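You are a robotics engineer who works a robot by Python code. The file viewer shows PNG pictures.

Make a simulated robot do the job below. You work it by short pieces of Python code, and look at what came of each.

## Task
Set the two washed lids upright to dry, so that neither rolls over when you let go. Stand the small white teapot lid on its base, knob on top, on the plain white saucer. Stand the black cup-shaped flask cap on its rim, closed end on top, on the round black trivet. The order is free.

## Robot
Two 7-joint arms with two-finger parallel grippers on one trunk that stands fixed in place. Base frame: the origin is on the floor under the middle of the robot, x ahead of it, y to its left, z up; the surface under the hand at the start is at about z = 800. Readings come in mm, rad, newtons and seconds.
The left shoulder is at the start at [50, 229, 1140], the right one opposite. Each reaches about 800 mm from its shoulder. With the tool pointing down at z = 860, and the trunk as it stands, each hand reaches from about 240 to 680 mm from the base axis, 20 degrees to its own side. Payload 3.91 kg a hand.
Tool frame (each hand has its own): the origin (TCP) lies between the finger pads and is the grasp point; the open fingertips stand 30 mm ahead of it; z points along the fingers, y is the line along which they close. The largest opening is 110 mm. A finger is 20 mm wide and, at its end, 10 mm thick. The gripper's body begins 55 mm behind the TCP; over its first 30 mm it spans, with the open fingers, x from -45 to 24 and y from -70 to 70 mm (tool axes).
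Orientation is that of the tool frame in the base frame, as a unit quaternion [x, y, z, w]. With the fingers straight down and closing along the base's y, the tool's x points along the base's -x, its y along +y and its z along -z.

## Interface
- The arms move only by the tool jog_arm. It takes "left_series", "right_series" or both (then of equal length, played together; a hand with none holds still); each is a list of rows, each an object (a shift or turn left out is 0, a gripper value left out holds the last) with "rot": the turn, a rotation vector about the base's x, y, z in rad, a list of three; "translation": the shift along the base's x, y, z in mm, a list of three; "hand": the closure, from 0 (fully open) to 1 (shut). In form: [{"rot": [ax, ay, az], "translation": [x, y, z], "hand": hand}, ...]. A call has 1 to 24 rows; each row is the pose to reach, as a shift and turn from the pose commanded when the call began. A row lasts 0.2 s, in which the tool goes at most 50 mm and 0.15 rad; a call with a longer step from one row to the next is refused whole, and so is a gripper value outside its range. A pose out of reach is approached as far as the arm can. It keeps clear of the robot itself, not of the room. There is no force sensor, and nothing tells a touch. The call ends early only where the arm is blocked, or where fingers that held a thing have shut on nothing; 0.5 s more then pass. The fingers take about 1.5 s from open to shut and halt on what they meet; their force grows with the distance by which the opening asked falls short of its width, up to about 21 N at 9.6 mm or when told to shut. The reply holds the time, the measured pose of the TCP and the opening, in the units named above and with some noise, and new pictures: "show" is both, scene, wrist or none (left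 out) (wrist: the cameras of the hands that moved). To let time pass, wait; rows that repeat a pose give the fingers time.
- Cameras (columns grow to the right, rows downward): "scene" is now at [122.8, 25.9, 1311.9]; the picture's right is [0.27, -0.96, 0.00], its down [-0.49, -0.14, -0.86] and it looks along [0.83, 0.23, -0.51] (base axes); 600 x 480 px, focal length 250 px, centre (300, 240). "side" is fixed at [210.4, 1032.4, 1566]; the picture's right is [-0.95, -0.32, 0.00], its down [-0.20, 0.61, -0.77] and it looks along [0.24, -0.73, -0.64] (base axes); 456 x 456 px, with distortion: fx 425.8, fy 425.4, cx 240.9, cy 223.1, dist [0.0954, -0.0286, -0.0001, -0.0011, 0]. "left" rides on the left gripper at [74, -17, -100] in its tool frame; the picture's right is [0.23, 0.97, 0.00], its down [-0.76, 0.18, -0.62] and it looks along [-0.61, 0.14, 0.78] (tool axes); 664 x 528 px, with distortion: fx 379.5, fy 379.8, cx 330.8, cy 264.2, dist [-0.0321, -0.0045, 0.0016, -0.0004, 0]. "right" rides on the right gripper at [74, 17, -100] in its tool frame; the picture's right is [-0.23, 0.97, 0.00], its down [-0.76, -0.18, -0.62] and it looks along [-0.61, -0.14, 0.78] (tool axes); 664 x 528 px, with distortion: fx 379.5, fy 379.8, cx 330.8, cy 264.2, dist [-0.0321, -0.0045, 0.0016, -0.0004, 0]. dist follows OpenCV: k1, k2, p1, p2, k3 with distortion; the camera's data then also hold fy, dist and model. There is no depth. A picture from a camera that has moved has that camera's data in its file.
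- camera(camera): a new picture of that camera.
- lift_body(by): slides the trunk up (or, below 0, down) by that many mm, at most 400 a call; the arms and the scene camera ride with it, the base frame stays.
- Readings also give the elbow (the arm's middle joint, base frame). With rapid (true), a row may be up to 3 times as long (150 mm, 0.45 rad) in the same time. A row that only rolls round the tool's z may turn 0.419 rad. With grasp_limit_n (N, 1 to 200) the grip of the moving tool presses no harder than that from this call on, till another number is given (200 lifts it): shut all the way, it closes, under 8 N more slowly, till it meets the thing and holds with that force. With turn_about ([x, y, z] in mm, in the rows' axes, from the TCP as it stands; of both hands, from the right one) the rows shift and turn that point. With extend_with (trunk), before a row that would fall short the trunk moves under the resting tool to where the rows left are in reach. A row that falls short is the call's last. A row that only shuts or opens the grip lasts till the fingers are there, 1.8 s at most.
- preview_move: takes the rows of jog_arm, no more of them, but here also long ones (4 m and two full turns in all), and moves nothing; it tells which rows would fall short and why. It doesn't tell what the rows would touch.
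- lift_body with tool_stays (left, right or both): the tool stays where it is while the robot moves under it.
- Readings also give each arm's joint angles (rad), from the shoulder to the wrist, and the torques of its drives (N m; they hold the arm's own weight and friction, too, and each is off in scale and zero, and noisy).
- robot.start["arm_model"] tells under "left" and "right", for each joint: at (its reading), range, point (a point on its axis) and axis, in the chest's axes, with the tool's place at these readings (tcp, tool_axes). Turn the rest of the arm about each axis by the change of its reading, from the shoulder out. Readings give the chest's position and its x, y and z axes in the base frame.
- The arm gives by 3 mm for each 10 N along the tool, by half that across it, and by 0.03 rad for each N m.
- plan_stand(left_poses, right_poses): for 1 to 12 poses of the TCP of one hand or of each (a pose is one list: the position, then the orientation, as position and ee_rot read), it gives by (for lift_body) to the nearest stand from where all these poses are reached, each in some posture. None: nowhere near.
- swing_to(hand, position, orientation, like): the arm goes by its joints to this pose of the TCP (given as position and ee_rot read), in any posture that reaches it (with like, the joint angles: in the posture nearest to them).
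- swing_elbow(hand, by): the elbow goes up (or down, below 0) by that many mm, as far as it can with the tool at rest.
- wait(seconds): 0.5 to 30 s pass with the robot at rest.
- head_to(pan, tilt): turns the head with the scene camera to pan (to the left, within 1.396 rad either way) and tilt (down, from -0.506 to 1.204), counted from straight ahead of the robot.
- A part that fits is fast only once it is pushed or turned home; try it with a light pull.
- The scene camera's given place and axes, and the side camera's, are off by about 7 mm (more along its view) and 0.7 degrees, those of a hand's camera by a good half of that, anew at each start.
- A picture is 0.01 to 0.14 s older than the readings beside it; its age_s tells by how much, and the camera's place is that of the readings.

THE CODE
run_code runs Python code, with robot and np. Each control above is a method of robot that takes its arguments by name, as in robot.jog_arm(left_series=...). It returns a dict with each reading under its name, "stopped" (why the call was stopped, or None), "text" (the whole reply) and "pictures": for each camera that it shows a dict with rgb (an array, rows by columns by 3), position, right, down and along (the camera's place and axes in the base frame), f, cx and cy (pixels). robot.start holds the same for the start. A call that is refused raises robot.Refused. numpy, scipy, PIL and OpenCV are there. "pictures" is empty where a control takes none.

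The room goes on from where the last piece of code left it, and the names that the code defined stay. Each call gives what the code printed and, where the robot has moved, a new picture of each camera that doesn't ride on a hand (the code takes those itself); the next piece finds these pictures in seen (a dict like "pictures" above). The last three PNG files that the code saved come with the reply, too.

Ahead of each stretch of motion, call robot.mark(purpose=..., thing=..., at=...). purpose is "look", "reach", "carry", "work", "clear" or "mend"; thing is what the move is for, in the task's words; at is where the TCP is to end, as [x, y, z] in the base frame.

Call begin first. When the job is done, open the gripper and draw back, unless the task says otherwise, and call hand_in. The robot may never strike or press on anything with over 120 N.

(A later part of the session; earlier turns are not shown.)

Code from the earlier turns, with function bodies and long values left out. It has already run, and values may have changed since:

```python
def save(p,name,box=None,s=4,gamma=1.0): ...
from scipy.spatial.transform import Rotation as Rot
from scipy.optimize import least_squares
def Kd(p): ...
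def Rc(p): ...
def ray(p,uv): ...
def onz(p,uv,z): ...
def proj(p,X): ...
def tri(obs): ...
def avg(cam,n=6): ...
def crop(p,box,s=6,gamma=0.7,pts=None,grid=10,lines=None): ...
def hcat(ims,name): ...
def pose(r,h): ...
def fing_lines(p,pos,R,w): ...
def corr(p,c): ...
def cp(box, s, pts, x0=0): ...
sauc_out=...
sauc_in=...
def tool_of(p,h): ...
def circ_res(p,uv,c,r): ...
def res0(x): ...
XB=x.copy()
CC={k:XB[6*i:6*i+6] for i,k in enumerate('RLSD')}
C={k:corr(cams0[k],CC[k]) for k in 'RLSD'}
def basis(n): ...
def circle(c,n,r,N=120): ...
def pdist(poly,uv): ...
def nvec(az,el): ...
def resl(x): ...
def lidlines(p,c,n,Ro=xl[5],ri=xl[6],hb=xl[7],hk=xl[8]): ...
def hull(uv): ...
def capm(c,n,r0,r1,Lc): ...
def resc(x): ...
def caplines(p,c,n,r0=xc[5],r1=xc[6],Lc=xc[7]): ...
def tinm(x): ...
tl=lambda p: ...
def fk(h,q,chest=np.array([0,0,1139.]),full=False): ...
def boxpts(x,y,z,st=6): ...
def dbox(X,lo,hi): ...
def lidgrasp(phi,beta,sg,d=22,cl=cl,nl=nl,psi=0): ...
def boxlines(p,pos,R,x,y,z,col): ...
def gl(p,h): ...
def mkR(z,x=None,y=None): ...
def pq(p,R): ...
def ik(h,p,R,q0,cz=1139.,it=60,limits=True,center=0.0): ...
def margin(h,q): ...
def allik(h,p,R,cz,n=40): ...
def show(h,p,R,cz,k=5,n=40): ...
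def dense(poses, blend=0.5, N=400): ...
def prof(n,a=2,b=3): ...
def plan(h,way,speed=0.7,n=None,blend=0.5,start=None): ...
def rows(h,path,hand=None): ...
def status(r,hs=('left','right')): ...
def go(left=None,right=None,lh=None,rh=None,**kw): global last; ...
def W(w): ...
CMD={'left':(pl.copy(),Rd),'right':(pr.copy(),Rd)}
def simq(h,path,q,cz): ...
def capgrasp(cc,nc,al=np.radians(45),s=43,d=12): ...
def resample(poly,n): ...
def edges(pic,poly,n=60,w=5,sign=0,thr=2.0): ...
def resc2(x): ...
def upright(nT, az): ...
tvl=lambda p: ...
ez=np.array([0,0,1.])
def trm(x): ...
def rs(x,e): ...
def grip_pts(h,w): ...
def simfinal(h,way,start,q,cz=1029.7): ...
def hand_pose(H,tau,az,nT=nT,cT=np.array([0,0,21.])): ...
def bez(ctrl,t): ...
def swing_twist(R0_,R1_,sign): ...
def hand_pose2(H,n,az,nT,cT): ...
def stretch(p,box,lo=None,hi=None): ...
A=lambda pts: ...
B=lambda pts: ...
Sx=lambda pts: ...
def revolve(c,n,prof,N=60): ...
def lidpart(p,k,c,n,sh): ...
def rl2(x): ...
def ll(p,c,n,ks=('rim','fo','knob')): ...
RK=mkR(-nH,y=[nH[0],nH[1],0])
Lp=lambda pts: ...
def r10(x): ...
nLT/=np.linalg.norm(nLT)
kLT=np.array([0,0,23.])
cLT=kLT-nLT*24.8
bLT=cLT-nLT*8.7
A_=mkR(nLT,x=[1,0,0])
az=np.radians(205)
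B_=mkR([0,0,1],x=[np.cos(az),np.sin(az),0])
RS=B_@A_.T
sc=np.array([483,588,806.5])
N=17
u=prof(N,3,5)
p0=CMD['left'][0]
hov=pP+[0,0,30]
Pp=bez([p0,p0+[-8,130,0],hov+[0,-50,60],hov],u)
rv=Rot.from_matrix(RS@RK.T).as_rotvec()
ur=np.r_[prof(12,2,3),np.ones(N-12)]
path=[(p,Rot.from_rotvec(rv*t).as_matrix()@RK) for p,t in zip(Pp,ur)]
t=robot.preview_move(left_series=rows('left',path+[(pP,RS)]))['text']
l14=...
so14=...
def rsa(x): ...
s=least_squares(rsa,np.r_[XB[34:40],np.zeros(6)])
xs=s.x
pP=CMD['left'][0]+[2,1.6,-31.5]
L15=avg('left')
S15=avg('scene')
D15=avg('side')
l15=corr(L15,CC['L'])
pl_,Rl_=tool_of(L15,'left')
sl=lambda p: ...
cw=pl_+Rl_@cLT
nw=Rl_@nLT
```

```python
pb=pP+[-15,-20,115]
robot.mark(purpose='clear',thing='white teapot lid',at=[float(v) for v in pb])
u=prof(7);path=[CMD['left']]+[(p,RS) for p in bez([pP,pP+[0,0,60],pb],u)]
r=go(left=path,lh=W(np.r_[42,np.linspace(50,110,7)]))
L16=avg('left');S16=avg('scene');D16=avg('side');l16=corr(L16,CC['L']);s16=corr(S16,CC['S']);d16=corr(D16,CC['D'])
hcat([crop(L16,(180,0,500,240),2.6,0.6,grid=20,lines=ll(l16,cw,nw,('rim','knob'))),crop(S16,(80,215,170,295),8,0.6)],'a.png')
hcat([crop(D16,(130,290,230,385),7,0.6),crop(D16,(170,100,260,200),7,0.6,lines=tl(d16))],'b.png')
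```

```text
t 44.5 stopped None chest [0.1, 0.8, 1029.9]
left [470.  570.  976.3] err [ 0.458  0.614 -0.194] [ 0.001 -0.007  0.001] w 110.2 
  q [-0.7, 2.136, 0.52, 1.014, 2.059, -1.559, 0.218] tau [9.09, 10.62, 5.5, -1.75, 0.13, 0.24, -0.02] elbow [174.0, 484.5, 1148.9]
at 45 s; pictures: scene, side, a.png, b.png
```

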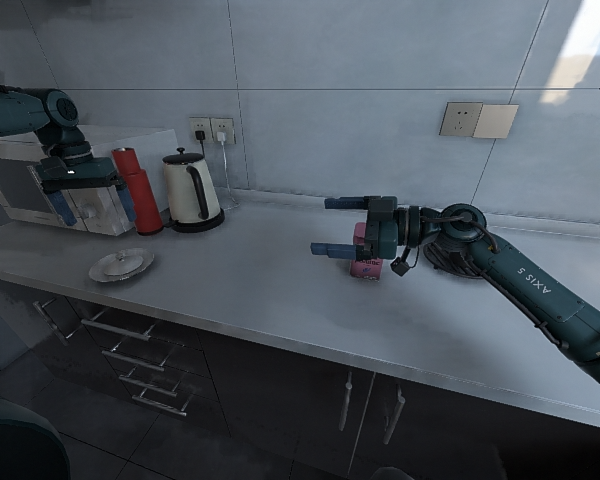

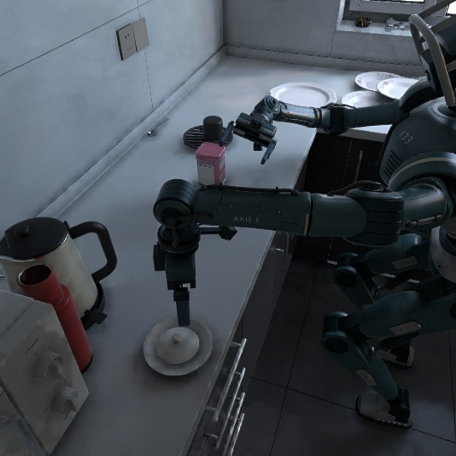

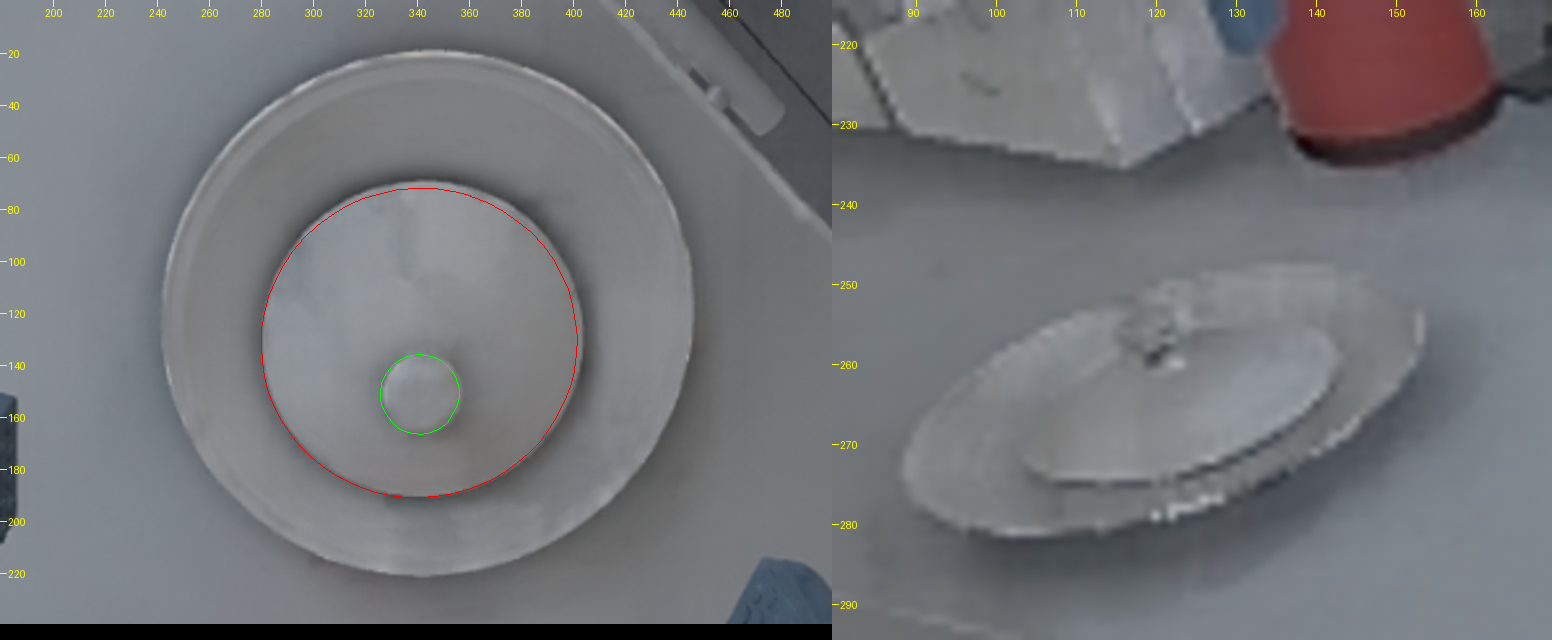

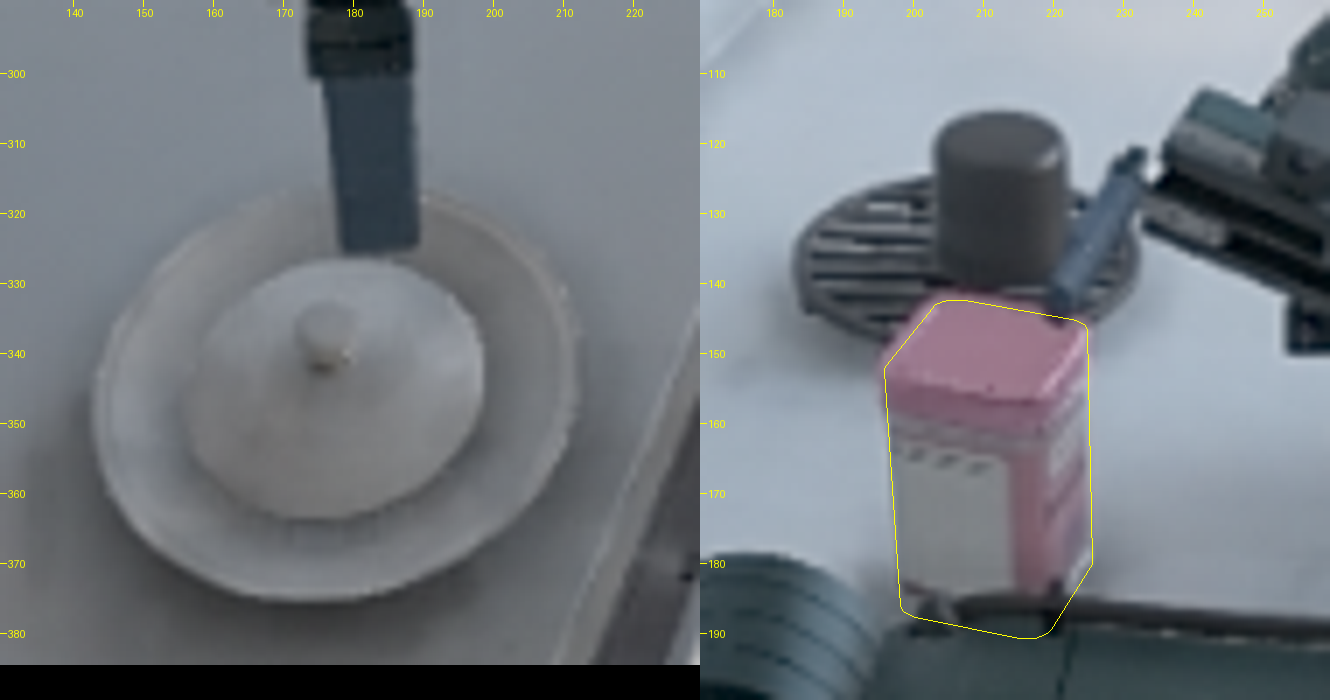

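Request:
hand_in()

```text
Handed in.
```

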